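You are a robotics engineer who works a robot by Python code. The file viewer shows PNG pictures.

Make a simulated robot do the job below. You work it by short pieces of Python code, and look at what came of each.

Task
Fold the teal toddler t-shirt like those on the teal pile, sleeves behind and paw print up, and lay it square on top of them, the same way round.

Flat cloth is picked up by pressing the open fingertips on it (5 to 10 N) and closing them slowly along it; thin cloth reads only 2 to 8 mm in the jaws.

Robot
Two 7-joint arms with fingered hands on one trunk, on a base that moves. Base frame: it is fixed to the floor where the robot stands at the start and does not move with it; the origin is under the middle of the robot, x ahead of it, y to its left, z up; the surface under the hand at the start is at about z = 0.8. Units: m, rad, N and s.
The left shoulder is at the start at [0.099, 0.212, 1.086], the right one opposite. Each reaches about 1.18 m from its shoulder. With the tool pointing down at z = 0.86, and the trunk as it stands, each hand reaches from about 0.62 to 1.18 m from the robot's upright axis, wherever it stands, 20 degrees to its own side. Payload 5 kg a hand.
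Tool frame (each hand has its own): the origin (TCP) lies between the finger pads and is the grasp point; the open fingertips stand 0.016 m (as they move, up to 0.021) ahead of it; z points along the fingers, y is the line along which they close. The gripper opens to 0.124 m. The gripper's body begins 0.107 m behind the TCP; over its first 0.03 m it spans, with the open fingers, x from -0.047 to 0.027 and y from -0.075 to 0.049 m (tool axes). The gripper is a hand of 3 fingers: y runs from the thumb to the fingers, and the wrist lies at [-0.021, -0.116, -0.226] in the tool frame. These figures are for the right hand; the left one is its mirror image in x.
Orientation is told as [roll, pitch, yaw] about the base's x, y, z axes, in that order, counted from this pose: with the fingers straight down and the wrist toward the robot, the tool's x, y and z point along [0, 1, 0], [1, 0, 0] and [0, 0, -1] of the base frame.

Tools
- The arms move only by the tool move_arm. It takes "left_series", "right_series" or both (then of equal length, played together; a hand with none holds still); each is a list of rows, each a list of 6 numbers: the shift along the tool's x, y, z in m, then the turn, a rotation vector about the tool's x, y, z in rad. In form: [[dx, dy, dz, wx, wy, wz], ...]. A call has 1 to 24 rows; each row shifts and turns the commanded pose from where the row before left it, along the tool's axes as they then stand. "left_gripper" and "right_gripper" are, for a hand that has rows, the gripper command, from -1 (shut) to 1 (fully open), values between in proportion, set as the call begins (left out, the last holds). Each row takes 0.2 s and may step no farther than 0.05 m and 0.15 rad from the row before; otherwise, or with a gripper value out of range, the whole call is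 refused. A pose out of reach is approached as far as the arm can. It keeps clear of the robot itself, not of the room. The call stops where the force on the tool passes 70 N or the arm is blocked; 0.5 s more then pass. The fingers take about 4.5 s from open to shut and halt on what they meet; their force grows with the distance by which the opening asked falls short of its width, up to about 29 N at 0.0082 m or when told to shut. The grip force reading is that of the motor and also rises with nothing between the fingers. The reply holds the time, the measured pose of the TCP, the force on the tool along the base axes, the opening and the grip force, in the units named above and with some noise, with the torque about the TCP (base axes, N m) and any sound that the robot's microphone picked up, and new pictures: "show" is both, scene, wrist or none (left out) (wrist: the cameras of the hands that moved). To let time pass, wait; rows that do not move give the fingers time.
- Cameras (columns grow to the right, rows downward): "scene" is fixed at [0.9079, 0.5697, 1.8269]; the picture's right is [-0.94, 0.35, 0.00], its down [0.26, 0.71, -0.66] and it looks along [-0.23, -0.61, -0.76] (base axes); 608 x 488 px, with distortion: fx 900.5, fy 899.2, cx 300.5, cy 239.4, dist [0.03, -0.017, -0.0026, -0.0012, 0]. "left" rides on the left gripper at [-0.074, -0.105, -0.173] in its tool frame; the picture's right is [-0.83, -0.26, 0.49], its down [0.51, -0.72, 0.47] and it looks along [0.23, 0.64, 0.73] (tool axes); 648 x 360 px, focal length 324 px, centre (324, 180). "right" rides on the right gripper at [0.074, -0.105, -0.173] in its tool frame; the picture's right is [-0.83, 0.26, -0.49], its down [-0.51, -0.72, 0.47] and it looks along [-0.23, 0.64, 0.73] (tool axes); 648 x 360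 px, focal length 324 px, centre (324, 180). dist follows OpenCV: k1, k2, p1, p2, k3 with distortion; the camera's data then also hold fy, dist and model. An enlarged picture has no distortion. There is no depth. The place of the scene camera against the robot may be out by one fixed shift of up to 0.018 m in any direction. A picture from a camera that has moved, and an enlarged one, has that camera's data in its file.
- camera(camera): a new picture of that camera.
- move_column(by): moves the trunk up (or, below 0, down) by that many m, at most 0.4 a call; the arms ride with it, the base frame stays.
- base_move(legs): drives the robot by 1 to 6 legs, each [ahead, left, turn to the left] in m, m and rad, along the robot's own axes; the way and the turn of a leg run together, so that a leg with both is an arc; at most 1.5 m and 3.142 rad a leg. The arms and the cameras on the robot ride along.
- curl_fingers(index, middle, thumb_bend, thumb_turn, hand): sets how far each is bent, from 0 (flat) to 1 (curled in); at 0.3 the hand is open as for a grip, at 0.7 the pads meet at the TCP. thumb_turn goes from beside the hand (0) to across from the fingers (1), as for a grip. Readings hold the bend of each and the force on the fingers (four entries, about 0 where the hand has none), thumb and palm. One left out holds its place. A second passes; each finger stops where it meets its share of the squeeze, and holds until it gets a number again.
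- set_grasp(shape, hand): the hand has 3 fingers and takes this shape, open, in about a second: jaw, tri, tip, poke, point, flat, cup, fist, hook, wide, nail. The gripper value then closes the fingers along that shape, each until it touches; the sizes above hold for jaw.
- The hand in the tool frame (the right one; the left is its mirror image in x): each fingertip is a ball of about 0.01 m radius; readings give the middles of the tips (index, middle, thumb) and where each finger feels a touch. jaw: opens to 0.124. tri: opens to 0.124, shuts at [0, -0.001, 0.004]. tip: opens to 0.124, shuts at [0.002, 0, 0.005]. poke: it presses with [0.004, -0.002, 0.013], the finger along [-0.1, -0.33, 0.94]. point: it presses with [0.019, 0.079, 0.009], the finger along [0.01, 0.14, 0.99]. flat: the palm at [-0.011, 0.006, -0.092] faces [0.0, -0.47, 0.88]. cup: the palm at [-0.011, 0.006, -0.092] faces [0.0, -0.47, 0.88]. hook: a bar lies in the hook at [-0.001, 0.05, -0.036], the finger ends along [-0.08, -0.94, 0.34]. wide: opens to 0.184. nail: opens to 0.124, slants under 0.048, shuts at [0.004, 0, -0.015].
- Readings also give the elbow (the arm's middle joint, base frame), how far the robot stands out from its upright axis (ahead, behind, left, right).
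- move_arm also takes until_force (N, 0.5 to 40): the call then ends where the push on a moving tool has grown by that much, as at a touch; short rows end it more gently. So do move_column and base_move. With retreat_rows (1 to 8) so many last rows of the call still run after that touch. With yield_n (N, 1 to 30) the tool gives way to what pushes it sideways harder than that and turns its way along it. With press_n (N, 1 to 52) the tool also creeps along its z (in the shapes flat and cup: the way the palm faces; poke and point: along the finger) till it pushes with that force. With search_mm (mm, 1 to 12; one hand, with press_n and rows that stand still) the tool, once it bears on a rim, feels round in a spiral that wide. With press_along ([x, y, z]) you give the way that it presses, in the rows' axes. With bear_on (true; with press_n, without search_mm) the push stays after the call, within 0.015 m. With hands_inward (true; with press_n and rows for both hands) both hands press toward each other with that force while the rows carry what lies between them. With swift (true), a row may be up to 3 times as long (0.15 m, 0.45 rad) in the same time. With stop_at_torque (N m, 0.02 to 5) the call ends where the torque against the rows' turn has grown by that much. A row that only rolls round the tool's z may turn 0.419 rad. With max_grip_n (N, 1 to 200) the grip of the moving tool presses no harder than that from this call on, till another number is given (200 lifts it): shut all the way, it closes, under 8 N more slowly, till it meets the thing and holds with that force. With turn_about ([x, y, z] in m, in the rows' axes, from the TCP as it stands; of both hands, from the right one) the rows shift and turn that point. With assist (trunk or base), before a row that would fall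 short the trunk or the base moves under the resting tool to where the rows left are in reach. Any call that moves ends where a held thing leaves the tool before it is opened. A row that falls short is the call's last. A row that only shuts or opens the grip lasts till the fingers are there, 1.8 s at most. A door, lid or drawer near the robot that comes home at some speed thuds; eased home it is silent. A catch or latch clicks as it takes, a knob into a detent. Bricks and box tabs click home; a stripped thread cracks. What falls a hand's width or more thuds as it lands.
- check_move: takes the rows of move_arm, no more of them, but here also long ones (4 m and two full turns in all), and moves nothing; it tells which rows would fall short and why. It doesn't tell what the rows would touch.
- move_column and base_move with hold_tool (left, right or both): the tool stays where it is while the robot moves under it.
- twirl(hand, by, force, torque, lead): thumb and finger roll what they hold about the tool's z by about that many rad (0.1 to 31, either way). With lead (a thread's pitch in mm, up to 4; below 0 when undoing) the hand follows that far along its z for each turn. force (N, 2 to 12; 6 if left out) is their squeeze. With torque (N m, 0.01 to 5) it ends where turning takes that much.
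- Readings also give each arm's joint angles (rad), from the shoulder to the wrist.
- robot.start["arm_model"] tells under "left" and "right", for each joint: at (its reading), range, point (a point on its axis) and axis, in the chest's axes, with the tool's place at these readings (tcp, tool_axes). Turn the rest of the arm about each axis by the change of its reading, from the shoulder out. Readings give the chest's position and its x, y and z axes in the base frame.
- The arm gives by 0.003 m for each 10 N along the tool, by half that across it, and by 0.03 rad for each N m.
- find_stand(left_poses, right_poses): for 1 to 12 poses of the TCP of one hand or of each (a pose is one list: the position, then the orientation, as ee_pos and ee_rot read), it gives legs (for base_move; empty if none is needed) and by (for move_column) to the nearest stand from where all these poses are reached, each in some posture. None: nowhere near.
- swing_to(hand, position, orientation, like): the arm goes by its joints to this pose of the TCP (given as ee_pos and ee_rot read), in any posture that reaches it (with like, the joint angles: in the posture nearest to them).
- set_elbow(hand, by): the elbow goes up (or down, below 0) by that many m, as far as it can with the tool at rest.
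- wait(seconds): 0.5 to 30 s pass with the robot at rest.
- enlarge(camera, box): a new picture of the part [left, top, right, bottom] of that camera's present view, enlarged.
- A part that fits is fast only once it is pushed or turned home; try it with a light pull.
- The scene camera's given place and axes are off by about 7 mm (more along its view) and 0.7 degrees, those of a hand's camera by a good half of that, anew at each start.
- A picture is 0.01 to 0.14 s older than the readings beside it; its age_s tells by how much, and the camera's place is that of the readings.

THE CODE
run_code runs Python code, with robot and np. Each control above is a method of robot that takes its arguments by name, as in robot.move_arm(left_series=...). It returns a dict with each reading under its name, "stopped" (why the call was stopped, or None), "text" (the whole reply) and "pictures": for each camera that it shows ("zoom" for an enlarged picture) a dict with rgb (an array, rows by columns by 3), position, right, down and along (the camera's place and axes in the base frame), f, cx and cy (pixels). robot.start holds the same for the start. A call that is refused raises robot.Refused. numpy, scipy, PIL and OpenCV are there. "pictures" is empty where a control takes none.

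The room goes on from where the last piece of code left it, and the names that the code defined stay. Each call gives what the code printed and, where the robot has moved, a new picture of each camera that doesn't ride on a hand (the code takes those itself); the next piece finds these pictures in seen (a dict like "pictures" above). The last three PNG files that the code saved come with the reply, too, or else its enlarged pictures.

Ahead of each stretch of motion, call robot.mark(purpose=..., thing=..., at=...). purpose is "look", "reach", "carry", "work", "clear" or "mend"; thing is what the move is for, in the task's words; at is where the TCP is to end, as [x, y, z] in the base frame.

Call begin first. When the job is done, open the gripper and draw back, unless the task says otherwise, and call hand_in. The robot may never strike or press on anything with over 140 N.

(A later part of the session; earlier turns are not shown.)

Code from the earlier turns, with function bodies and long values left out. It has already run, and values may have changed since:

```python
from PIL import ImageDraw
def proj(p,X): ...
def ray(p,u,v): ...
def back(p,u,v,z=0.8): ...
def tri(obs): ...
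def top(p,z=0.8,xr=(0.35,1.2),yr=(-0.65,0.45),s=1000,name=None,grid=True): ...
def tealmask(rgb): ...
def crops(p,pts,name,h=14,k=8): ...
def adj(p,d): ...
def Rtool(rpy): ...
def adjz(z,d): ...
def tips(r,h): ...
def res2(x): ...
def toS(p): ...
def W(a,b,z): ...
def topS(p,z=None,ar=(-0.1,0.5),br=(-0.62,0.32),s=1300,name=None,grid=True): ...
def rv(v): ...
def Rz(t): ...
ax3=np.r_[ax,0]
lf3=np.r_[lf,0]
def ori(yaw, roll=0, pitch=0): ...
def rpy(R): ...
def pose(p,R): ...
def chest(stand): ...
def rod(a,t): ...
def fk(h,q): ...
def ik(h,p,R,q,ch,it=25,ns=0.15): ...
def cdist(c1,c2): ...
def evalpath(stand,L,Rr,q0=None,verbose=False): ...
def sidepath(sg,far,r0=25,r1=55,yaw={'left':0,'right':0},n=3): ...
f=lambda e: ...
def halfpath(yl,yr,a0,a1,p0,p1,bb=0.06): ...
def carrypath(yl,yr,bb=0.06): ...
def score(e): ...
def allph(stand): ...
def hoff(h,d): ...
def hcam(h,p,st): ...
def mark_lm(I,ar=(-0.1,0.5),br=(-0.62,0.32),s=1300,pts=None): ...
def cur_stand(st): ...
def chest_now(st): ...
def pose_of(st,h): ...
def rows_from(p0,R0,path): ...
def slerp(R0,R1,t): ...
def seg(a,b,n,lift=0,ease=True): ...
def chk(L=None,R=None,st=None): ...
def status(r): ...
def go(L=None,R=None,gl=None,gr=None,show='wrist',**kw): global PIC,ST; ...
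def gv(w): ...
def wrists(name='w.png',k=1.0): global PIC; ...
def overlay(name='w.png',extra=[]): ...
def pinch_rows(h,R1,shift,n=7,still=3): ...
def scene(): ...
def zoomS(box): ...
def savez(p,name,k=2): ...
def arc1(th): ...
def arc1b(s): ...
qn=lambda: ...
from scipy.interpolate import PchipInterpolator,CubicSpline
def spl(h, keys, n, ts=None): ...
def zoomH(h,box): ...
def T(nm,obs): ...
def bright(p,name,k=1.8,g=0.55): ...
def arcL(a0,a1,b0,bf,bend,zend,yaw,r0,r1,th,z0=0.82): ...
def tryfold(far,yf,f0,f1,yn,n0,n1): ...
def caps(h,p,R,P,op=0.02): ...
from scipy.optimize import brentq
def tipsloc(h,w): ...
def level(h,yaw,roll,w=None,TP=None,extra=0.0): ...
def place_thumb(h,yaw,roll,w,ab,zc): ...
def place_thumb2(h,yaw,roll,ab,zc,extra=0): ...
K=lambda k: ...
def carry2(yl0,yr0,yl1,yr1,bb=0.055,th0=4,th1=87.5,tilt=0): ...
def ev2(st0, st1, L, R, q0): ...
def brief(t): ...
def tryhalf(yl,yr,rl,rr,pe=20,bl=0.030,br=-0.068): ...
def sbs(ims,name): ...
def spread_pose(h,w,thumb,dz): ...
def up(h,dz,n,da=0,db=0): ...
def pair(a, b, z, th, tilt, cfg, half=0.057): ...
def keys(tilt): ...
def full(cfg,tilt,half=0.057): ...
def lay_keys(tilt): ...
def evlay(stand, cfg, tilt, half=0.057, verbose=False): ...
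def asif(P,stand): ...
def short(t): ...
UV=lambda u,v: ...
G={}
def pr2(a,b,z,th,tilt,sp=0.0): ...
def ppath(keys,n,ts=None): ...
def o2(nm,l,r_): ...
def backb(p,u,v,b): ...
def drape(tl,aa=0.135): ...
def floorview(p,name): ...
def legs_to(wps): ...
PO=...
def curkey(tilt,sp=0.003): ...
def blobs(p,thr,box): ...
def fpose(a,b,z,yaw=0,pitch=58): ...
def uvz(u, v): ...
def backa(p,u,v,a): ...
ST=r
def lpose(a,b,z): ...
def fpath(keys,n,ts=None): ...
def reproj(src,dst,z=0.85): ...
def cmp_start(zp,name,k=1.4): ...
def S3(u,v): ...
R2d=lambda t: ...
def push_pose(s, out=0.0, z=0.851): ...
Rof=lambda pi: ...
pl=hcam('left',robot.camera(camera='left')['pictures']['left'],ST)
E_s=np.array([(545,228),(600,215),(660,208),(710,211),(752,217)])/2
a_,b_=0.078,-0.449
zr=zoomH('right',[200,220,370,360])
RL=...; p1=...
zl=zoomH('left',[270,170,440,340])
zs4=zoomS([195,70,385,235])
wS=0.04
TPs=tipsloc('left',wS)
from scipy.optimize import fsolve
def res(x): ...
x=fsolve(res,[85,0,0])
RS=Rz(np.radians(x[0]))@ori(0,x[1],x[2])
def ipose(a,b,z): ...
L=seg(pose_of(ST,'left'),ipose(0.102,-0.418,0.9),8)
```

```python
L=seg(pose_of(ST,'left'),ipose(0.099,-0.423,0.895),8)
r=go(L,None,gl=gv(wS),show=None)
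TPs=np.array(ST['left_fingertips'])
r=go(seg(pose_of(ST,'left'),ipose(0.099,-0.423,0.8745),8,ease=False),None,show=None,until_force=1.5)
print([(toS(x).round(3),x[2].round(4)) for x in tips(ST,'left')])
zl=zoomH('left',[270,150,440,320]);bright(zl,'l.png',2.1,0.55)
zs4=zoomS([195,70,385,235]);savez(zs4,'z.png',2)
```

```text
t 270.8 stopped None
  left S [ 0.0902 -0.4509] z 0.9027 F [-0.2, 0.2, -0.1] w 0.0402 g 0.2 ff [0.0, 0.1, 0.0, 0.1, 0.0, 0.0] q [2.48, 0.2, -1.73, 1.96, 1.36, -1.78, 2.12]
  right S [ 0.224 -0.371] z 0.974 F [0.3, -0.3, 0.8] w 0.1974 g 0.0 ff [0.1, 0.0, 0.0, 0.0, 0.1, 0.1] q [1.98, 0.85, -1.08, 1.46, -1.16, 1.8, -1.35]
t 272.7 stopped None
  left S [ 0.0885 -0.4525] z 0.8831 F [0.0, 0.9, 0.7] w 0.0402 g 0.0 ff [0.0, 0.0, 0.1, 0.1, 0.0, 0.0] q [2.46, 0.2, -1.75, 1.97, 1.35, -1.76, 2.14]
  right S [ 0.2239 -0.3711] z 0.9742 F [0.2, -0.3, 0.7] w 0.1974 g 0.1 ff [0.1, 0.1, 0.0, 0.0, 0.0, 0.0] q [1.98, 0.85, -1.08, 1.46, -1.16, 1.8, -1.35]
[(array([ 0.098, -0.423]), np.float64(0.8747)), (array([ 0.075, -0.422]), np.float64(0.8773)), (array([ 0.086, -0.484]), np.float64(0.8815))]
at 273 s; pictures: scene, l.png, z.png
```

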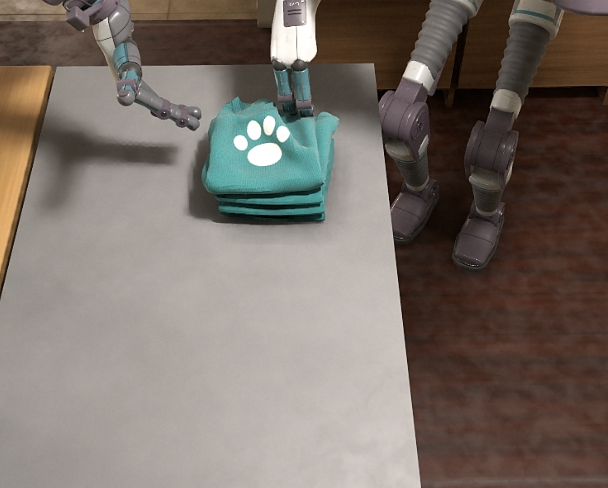

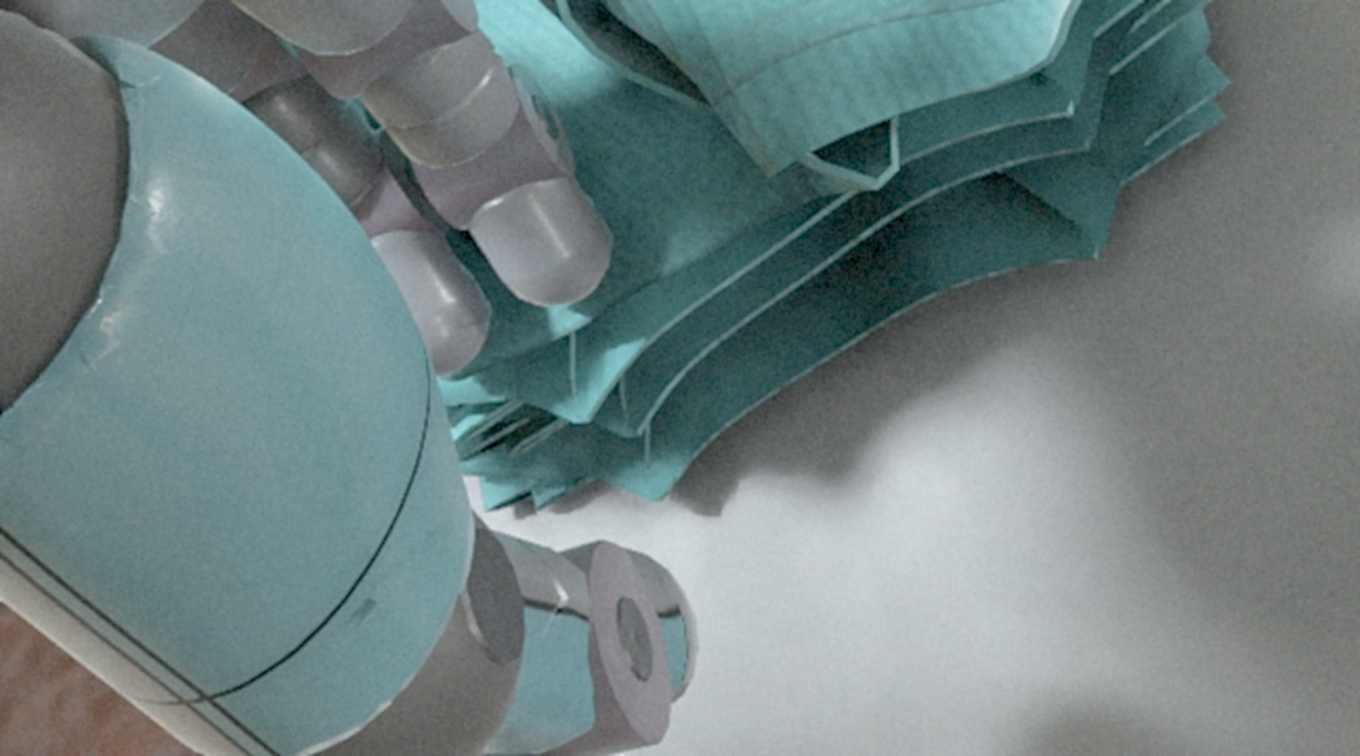

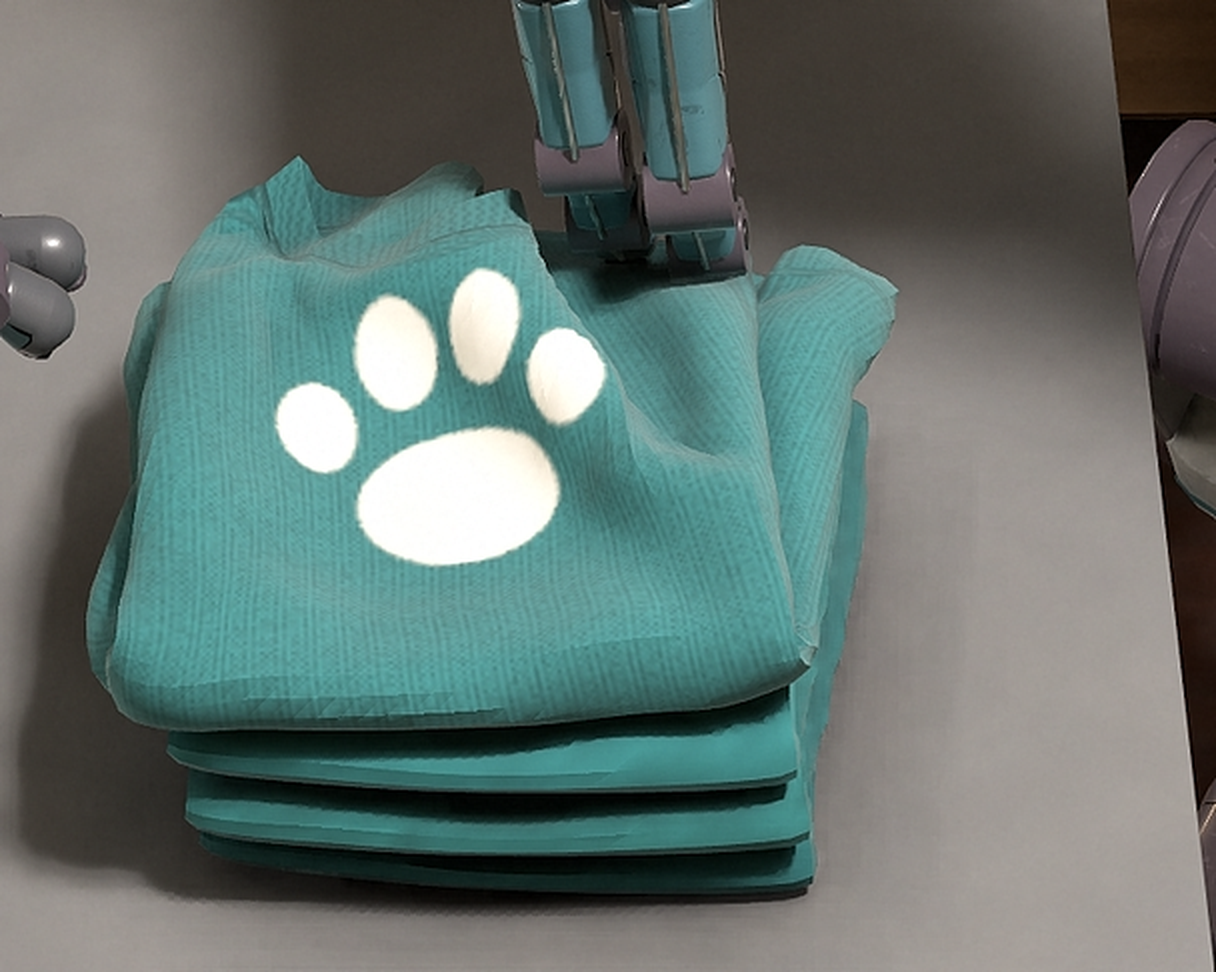

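```python
zs_prev=zs4
p1,RS=pose_of(ST,'left')
r=go(seg((p1,RS),(p1-ax3*0.014,RS),4,ease=False),None,show=None)
print([(toS(x).round(3),x[2].round(4)) for x in tips(ST,'left')])
zl=zoomH('left',[270,150,440,320]);bright(zl,'l.png',2.1,0.55)
zs4=zoomS([195,70,385,235]);savez(zs4,'z.png',2)
```

```text
t 273.9 stopped None
  left S [ 0.0744 -0.4528] z 0.8832 F [1.0, 0.1, 1.7] w 0.0386 g 0.0 ff [0.3, 0.0, 0.0, 0.0, 0.1, 0.0] q [2.46, 0.22, -1.75, 2.01, 1.34, -1.77, 2.15]
  right S [ 0.2238 -0.3711] z 0.9741 F [0.2, -0.3, 0.7] w 0.1974 g 0.0 ff [0.0, 0.0, 0.0, 0.0, 0.1, 0.0] q [1.98, 0.85, -1.08, 1.46, -1.16, 1.8, -1.35]
[(array([ 0.083, -0.424]), np.float64(0.8755)), (array([ 0.061, -0.422]), np.float64(0.8774)), (array([ 0.072, -0.484]), np.float64(0.8815))]
at 274 s; pictures: scene, l.png, z.png
```

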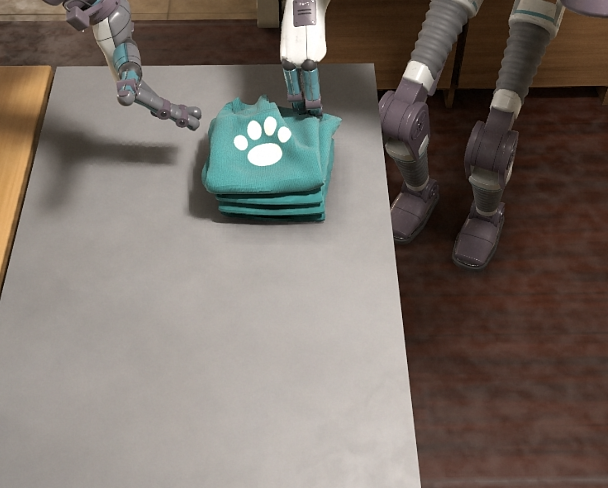

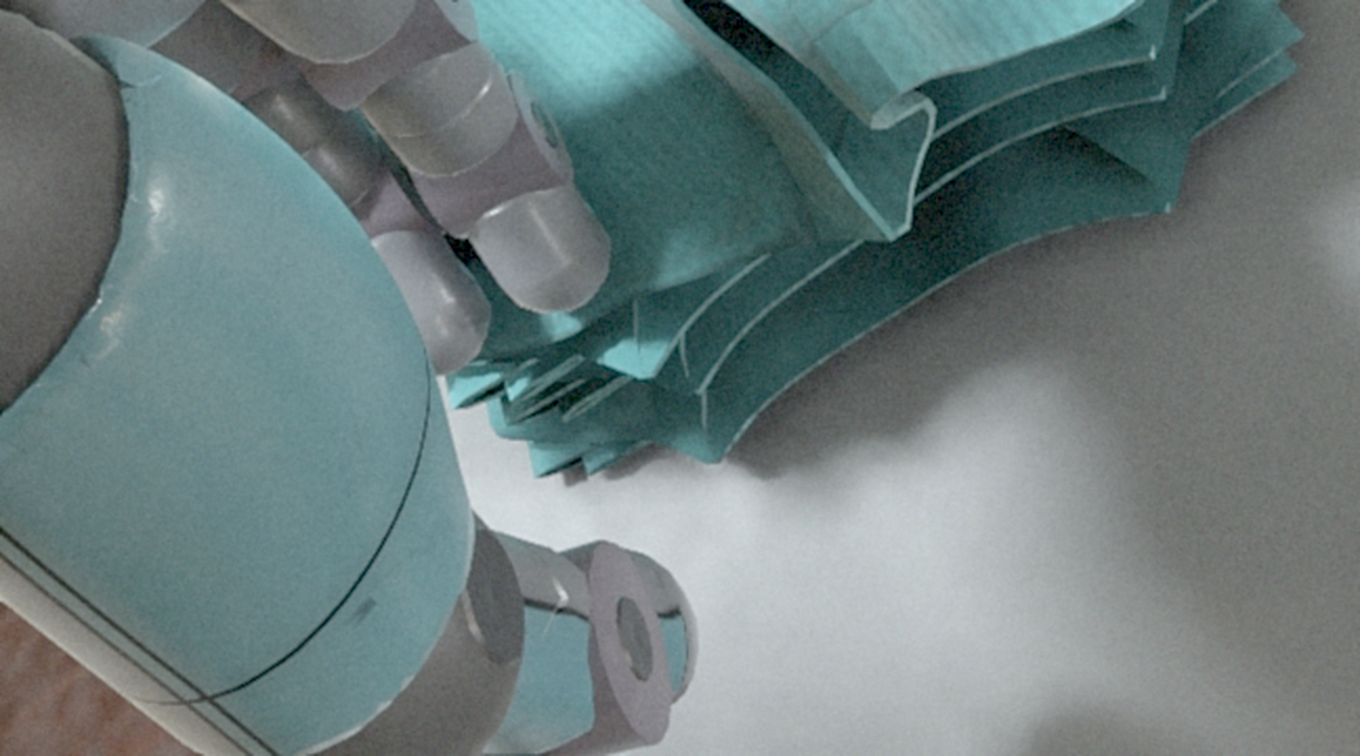

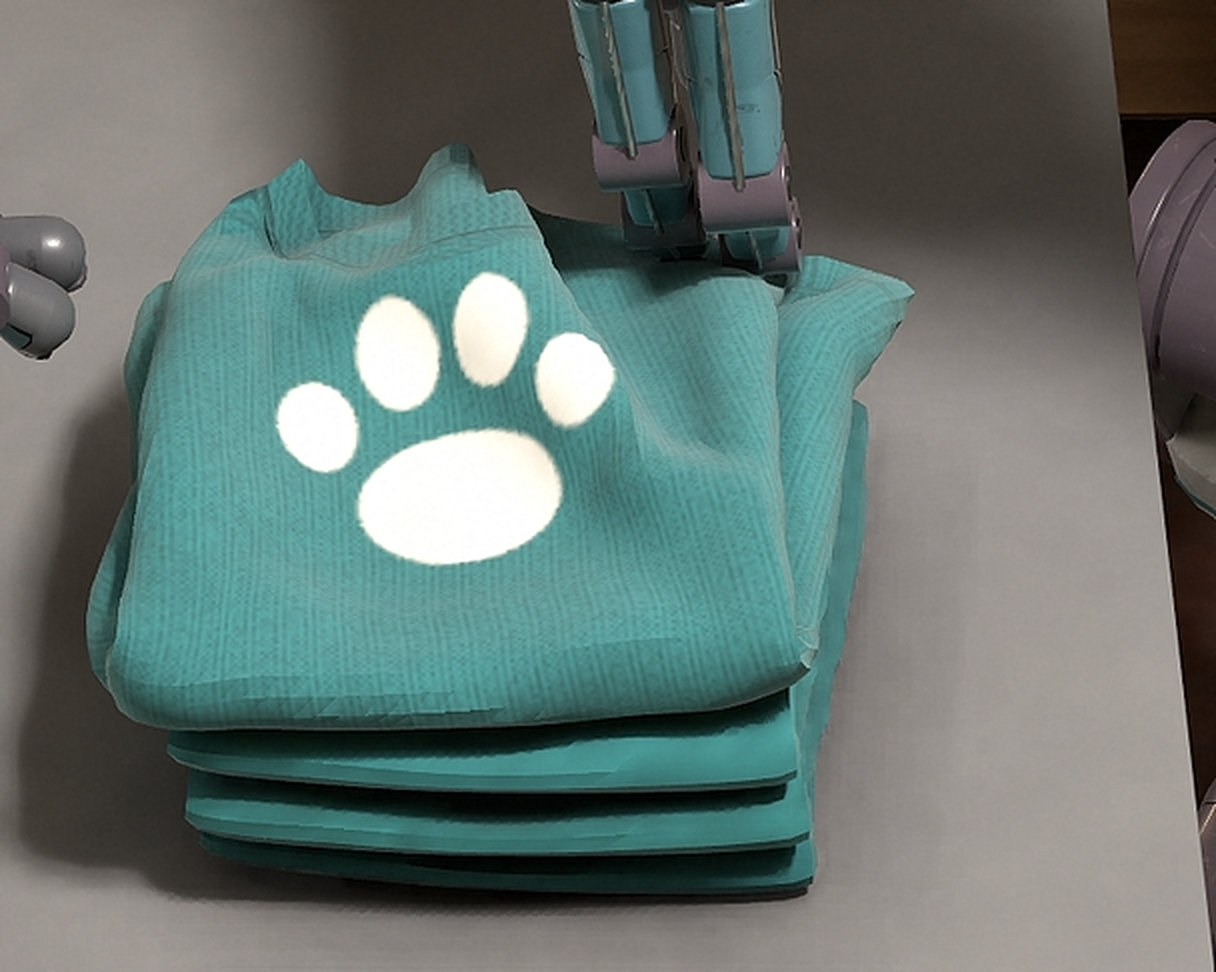

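```python
TPs=np.array(ST['left_fingertips']);pi0=tips(ST,'left')[0];p1,RS=pose_of(ST,'left')
L=[]
for i in range(1,8):
    t=i/7;R_=rv(lf3*np.radians(17*min(1,t*2.2)))@RS
    q_=pi0-ax3*0.022*max(0,(t-0.15)/0.85)-lf3*0.002*t-[0,0,0.0006]
    L.append((q_-R_@TPs[0],R_))
print([(toS(x).round(3),x[2].round(4)) for x in TPs@L[-1][1].T+L[-1][0]])
t=chk(L,None);print(brief(t));assert t.startswith('every')
r=go(L,None,show=None)
print([(toS(x).round(3),x[2].round(4)) for x in tips(ST,'left')])
zl=zoomH('left',[270,130,470,330]);bright(zl,'l.png',2.1,0.55)
zs4=zoomS([195,70,385,235]);savez(zs4,'z.png',2)
```

```text
[(array([ 0.061, -0.426]), np.float64(0.8749)), (array([ 0.04 , -0.424]), np.float64(0.8834)), (array([ 0.052, -0.486]), np.float64(0.8839))]
every row is in reach
t 275.8 stopped None
  left S [ 0.0558 -0.4545] z 0.8859 F [1.1, -0.3, 2.6] w 0.0402 g 0.0 ff [0.1, 0.0, 0.1, 0.0, 0.1, 0.1] q [2.58, 0.09, -1.89, 1.88, 1.58, -1.8, 2.0]
  right S [ 0.224  -0.3712] z 0.9742 F [0.3, -0.4, 0.7] w 0.1974 g 0.0 ff [0.0, 0.1, 0.0, 0.1, 0.1, 0.0] q [1.98, 0.85, -1.08, 1.46, -1.16, 1.8, -1.35]
[(array([ 0.062, -0.426]), np.float64(0.875)), (array([ 0.041, -0.424]), np.float64(0.8843)), (array([ 0.053, -0.486]), np.float64(0.885))]
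at 276 s; pictures: scene, l.png, z.png
```

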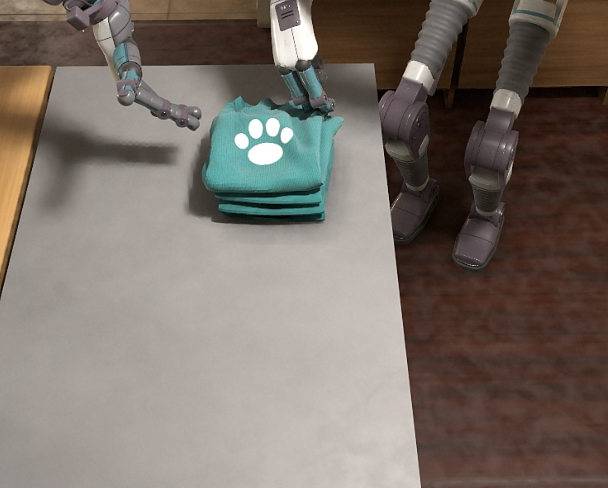

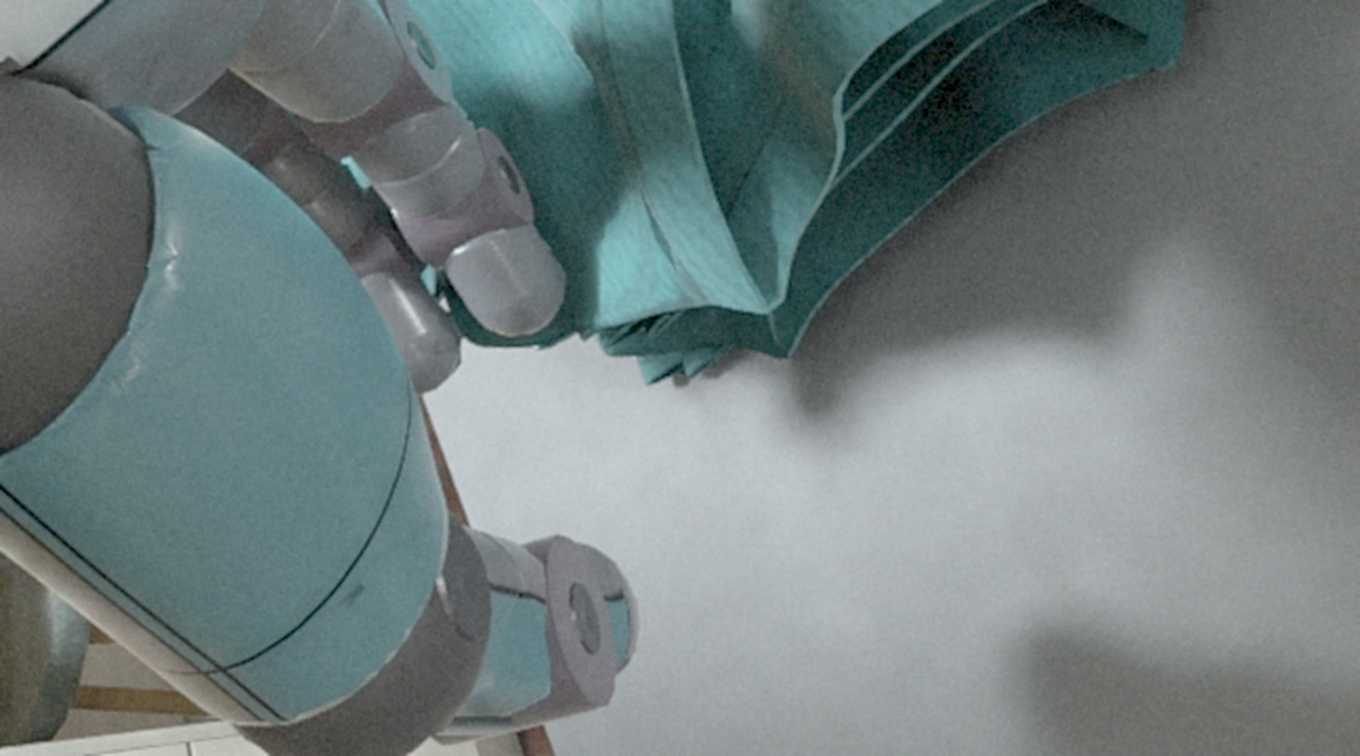

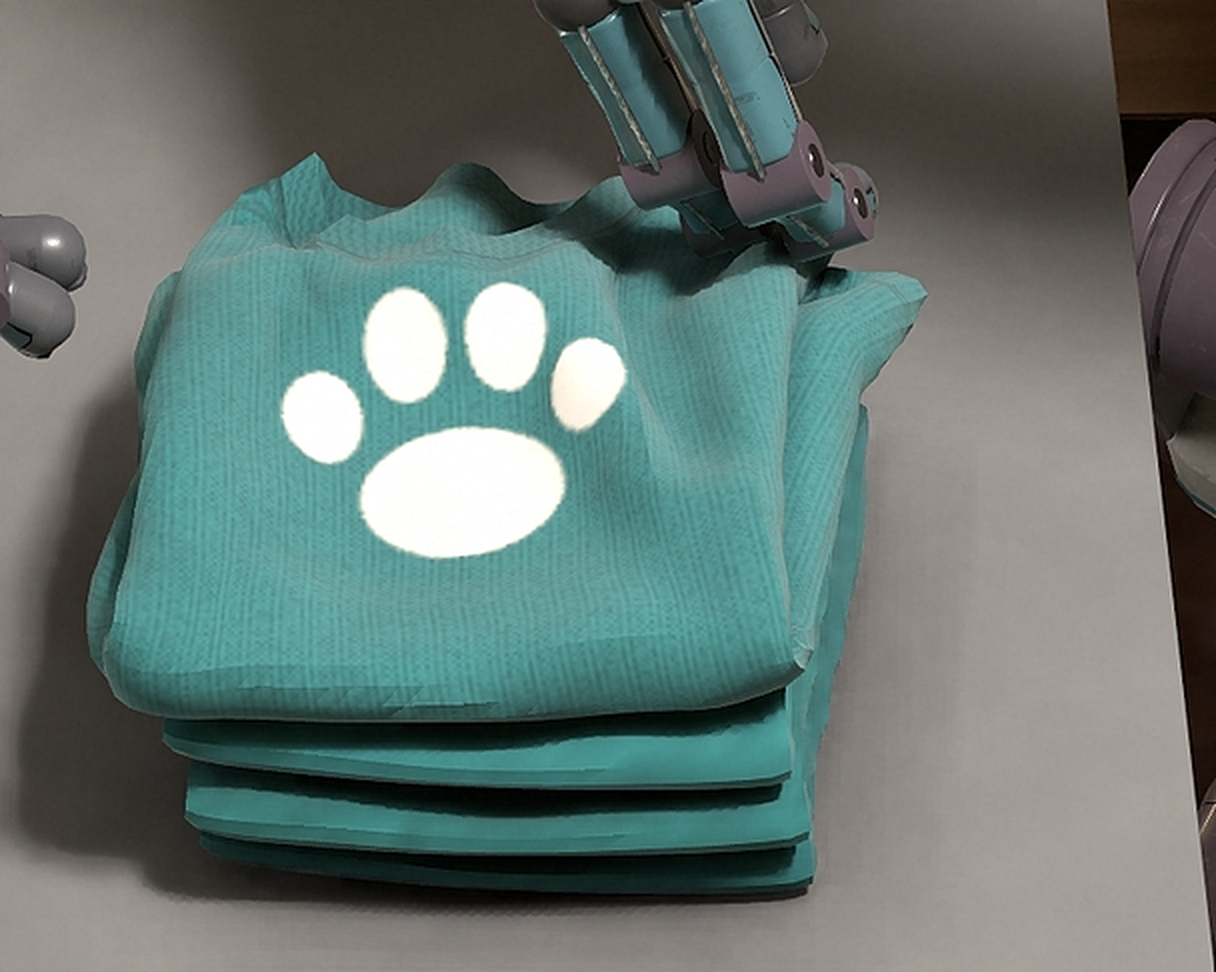

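```python
p1,R1=pose_of(ST,'left')
R2_=Rz(np.radians(74))@ori(0,-14,-12)
Kl=np.array([(0,0,0,0),(0,-0.002,0.012,0),(-0.006,-0.002,0.035,0.2),(-0.03,0.01,0.06,0.6),(-0.06,0.03,0.075,1)])
F=PchipInterpolator([0,2,4,7,10],Kl);L=[(p1+ax3*k[0]+lf3*k[1]+[0,0,k[2]],slerp(R1,R2_,k[3])) for k in F(np.arange(1,11))]
t=chk(L,None);print(brief(t));assert t.startswith('every')
robot.mark(purpose='clear',thing='teal toddler t-shirt',at=[float(x) for x in L[-1][0]])
r=go(L,None,show=None)
pl=hcam('left',robot.camera(camera='left')['pictures']['left'],ST)
zl=zoomH('left',[310,110,620,360]);bright(zl,'l.png',2.1,0.6)
zs4=zoomS([190,80,360,230]);savez(zs4,'z.png',2)
pr=hcam('right',robot.camera(camera='right')['pictures']['right'],ST);bright(pr,'r.png',2,0.6)
```

```text
every row is in reach
t 278.4 stopped None
  left S [-0.0048 -0.4253] z 0.9593 F [0.2, -0.2, -0.1] w 0.0397 g 0.1 ff [0.0, 0.1, 0.0, 0.0, 0.0, 0.1] q [2.61, 0.57, -1.8, 2.44, 0.94, -1.56, 2.22]
  right S [ 0.2247 -0.3712] z 0.9739 F [0.4, -0.5, 1.0] w 0.1974 g 0.2 ff [0.1, 0.0, 0.0, 0.0, 0.0, 0.0] q [1.98, 0.85, -1.08, 1.46, -1.16, 1.8, -1.35]
at 278 s; pictures: scene, l.png, z.png, r.png
```

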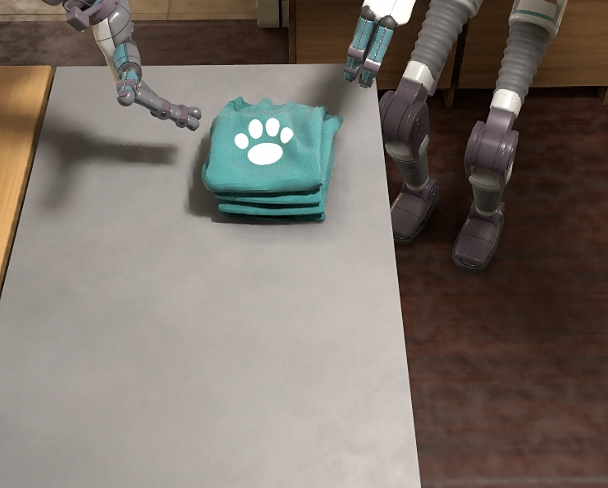

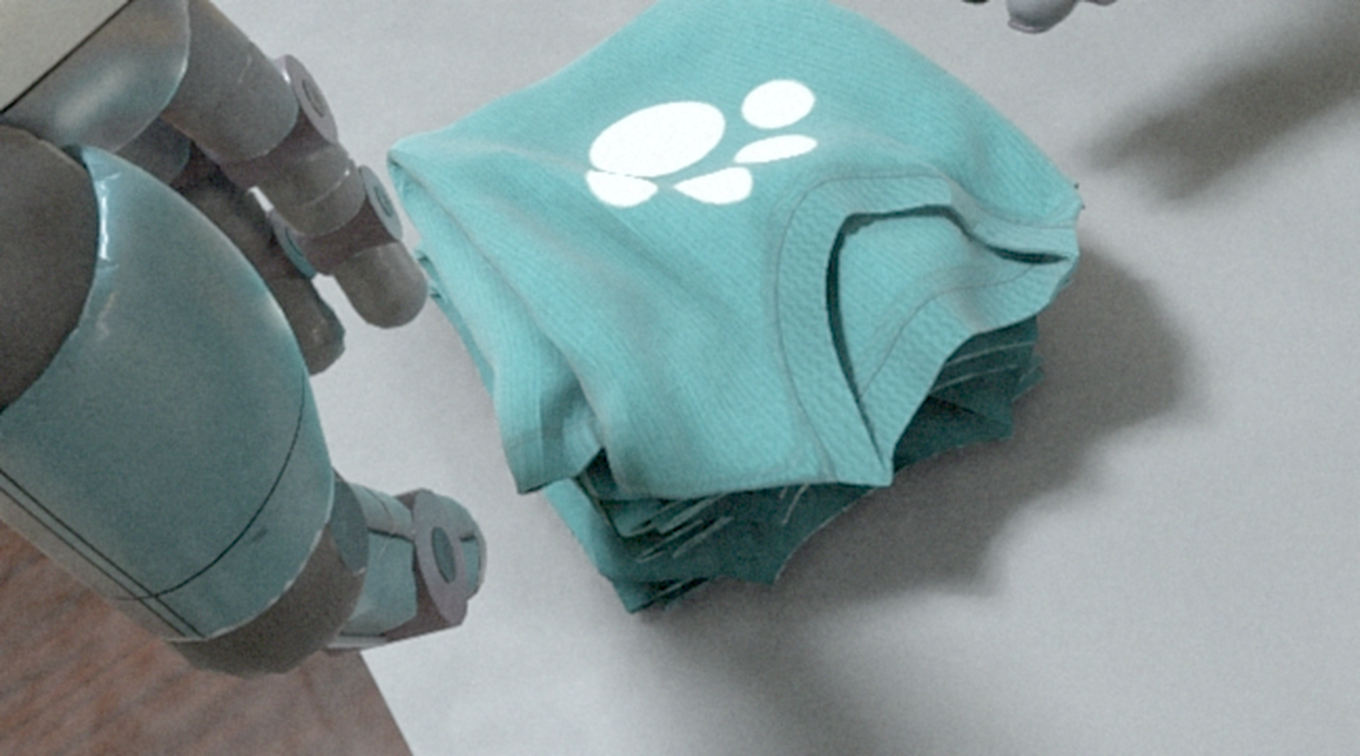

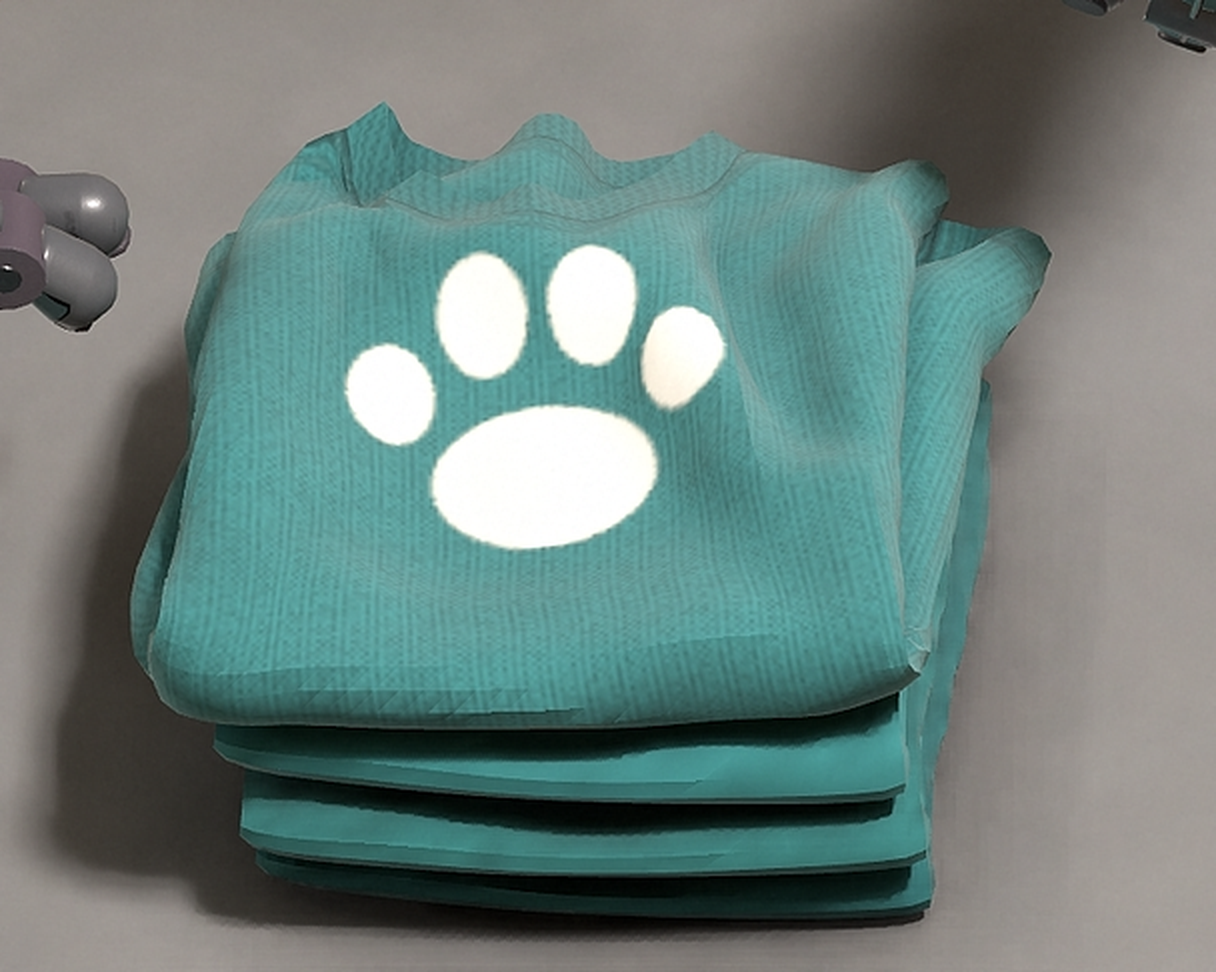

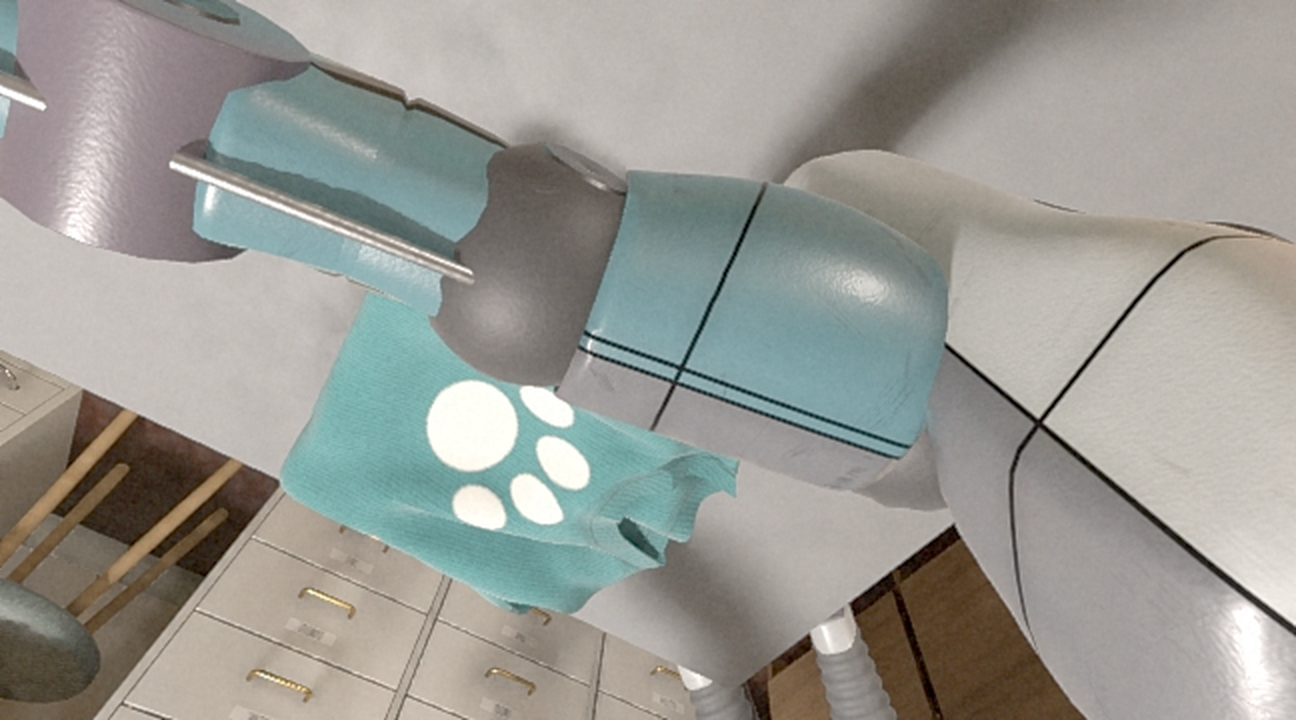

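```python
k=2.1
T('pad',[(zl,657/k,137/k),(pr,472/2,425/2),(zs4,544/2,476/2)])
T('toe far',[(zl,778/k,103/k),(zs4,390/2,394/2)])
T('toe mid far',[(pr,563/2,462/2),(zs4,482/2,314/2)])
T('toe mid near',[(pr,537/2,499/2),(zs4,592/2,304/2)])
T('toe near',[(pr,480/2,507/2),(zs4,682/2,356/2)])
T('near collar tip',[(zl,890/k,485/k),(pr,665/2,562/2),(zs4,712/2,130/2)])
T('far collar tip',[(zl,1075/k,258/k),(pr,735/2,496/2),(zs4,384/2,101/2)])
T('near shoulder',[(zl,622/k,492/k),(zs4,945/2,180/2)])
T('hem near corner',[(zl,519/k,490/k),(zs4,1050/2,255/2)])
T('fold near',[(zl,390/k,155/k),(pr,282/2,482/2),(zs4,920/2,660/2)])
T('neck front',[(zl,830/k,182/k),(zs4,535/2,216/2)])
I=topS(zs4,0.878,(0.0,0.27),(-0.48,-0.21),3000)
D=ImageDraw.Draw(I);pts=[((-0.21-b+0.006)*3000,(0.27-a)*3000) for a,b in PO];D.line(pts+pts[:1],fill=(255,0,255));I.save('t.png')
print('top pile shirt fold corners',toS(back(zs4,214/2,745/2,0.856)).round(3),toS(back(zs4,903/2,787/2,0.853)).round(3))
print('2nd',toS(back(zs4,240/2,830/2,0.838)).round(3),toS(back(zs4,925/2,855/2,0.835)).round(3))
cmp_start(zs4,'c.png')
```

```text
pad [ 0.138 -0.322] 0.882 [[-3.1, 0.4], [1.4, -0.2], [-2.9, -1.0]]
toe far [ 0.174 -0.346] 0.886 [[-2.1, 1.5], [-3.5, -2.0]]
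toe mid far [ 0.151 -0.366] 0.891 [[-0.0, -0.1], [0.0, -0.2]]
toe mid near [ 0.125 -0.366] 0.894 [[-0.1, -0.5], [0.4, -0.9]]
toe near [ 0.105 -0.345] 0.896 [[-0.0, -0.0], [-0.1, -0.1]]
near collar tip [ 0.098 -0.462] 0.863 [[-3.8, 0.4], [0.9, -0.0], [-2.0, -0.9]]
far collar tip [ 0.177 -0.451] 0.882 [[-2.7, 0.6], [0.8, 0.4], [-1.5, -0.2]]
near shoulder [ 0.041 -0.427] 0.876 [[-0.1, 0.0], [-0.2, -0.1]]
hem near corner [ 0.018 -0.405] 0.871 [[-2.3, 1.3], [-3.4, -0.5]]
fold near [ 0.056 -0.256] 0.89 [[-5.3, 1.1], [1.6, -2.3], [-6.2, -4.6]]
neck front [ 0.143 -0.396] 0.897 [[-7.0, 4.6], [-9.3, -5.4]]
top pile shirt fold corners [ 0.211 -0.262] [ 0.057 -0.249]
2nd [ 0.206 -0.253] [ 0.052 -0.245]
at 278 s; pictures: t.png, c.png
```

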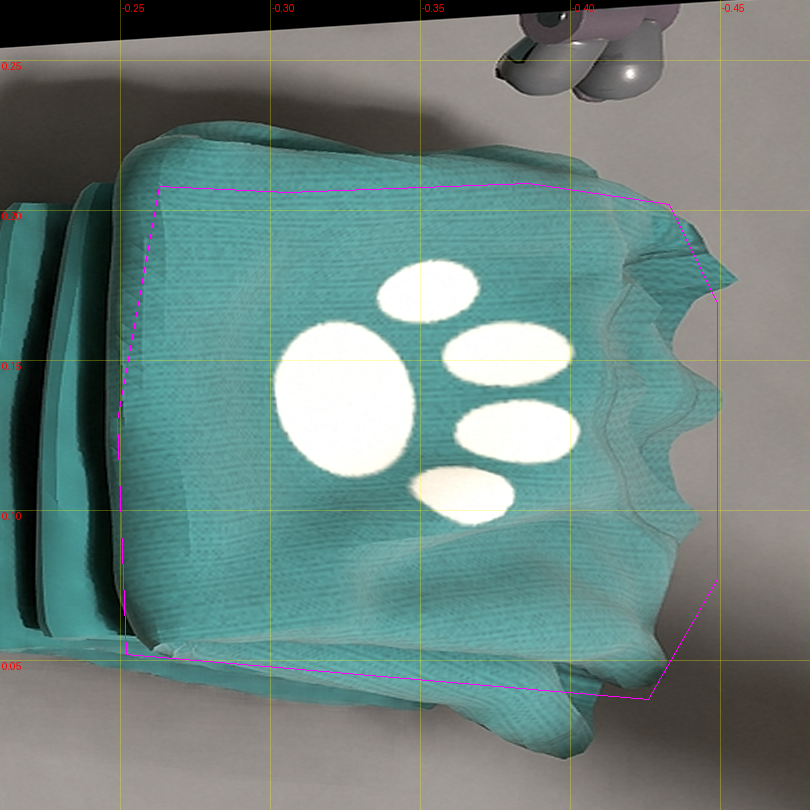

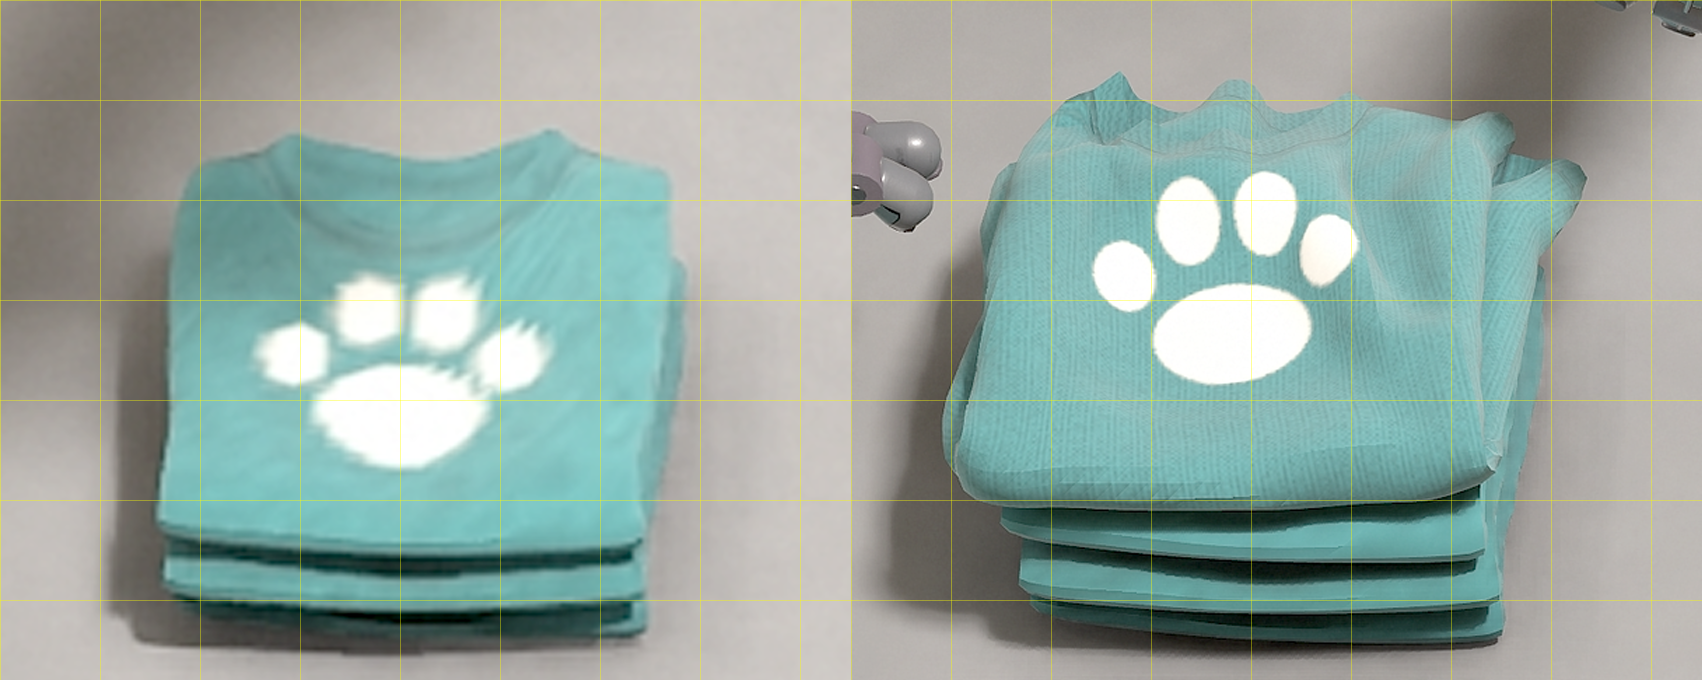

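```python
TPs=np.array(ST['left_fingertips'])
Rq=lambda pi:Rz(np.radians(78))@ori(0,-16,pi)
pi=brentq(lambda pi:(TPs@Rq(pi).T)[2,2]-(TPs@Rq(pi).T)[0,2]-0.004,-30,30);RS=Rq(pi);print(pi)
print([(toS(q_).round(3),q_[2].round(3)) for q_ in TPs@RS.T+ipose(0.03,-0.393,0.8745)[0]])
p1,R1=pose_of(ST,'left');i0=tips(ST,'left')[0]
Kl=np.array([(*toS(i0),i0[2],0),(-0.008,-0.394,0.905,0.8),(-0.004,-0.393,0.870,1),(0.012,-0.393,0.870,1),(0.031,-0.393,0.875,1)])
F=PchipInterpolator([0,4,7,10,14],Kl);L=[]
for k_ in F(np.arange(1,15)):
    R_=slerp(R1,RS,k_[3]);L.append((W(*k_[:3])-R_@TPs[0],R_))
ks=[(0.245,-0.375,0.905,70),(0.252,-0.38,0.885,70),(0.246,-0.384,0.873,70),(0.236,-0.385,0.873,70),(0.2245,-0.385,0.876,70)]
Rr=fpath(ks,14,[0,4,7,10,14])
t=chk(L,Rr);print(brief(t));assert t.startswith('every')
robot.mark(purpose='work',thing='teal toddler t-shirt',at=[float(x) for x in L[-1][0]])
r=go(L,Rr,show=None)
for h in G: print(h,[(toS(x).round(3),x[2].round(3)) for x in tips(ST,h)])
zl=zoomH('left',[290,120,600,360]);bright(zl,'l.png',2.1,0.6)
zs4=zoomS([185,80,365,230]);savez(zs4,'z.png',2)
```

```text
4.767942908489261
[(array([ 0.03 , -0.393]), np.float64(0.874)), (array([ 0.008, -0.388]), np.float64(0.868)), (array([ 0.009, -0.451]), np.float64(0.879))]
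every row is in reach
t 281.6 stopped None
  left S [ 0.0154 -0.4192] z 0.881 F [-0.2, -0.4, -0.3] w 0.0397 g 0.0 ff [0.1, 0.0, 0.0, 0.1, 0.0, 0.0] q [2.46, 0.59, -1.81, 2.31, 1.04, -1.41, 2.2]
  right S [ 0.2039 -0.3809] z 0.9453 F [0.4, -0.3, 0.7] w 0.1974 g 0.2 ff [0.0, 0.0, 0.0, 0.1, 0.0, 0.0] q [1.93, 0.87, -1.08, 1.54, -1.18, 1.75, -1.33]
left [(array([ 0.031, -0.393]), np.float64(0.876)), (array([ 0.009, -0.388]), np.float64(0.869)), (array([ 0.01, -0.45]), np.float64(0.88))]
right [(array([ 0.225, -0.373]), np.float64(0.877)), (array([ 0.223, -0.397]), np.float64(0.876)), (array([ 0.288, -0.249]), np.float64(1.037))]
at 282 s; pictures: scene, l.png, z.png
```

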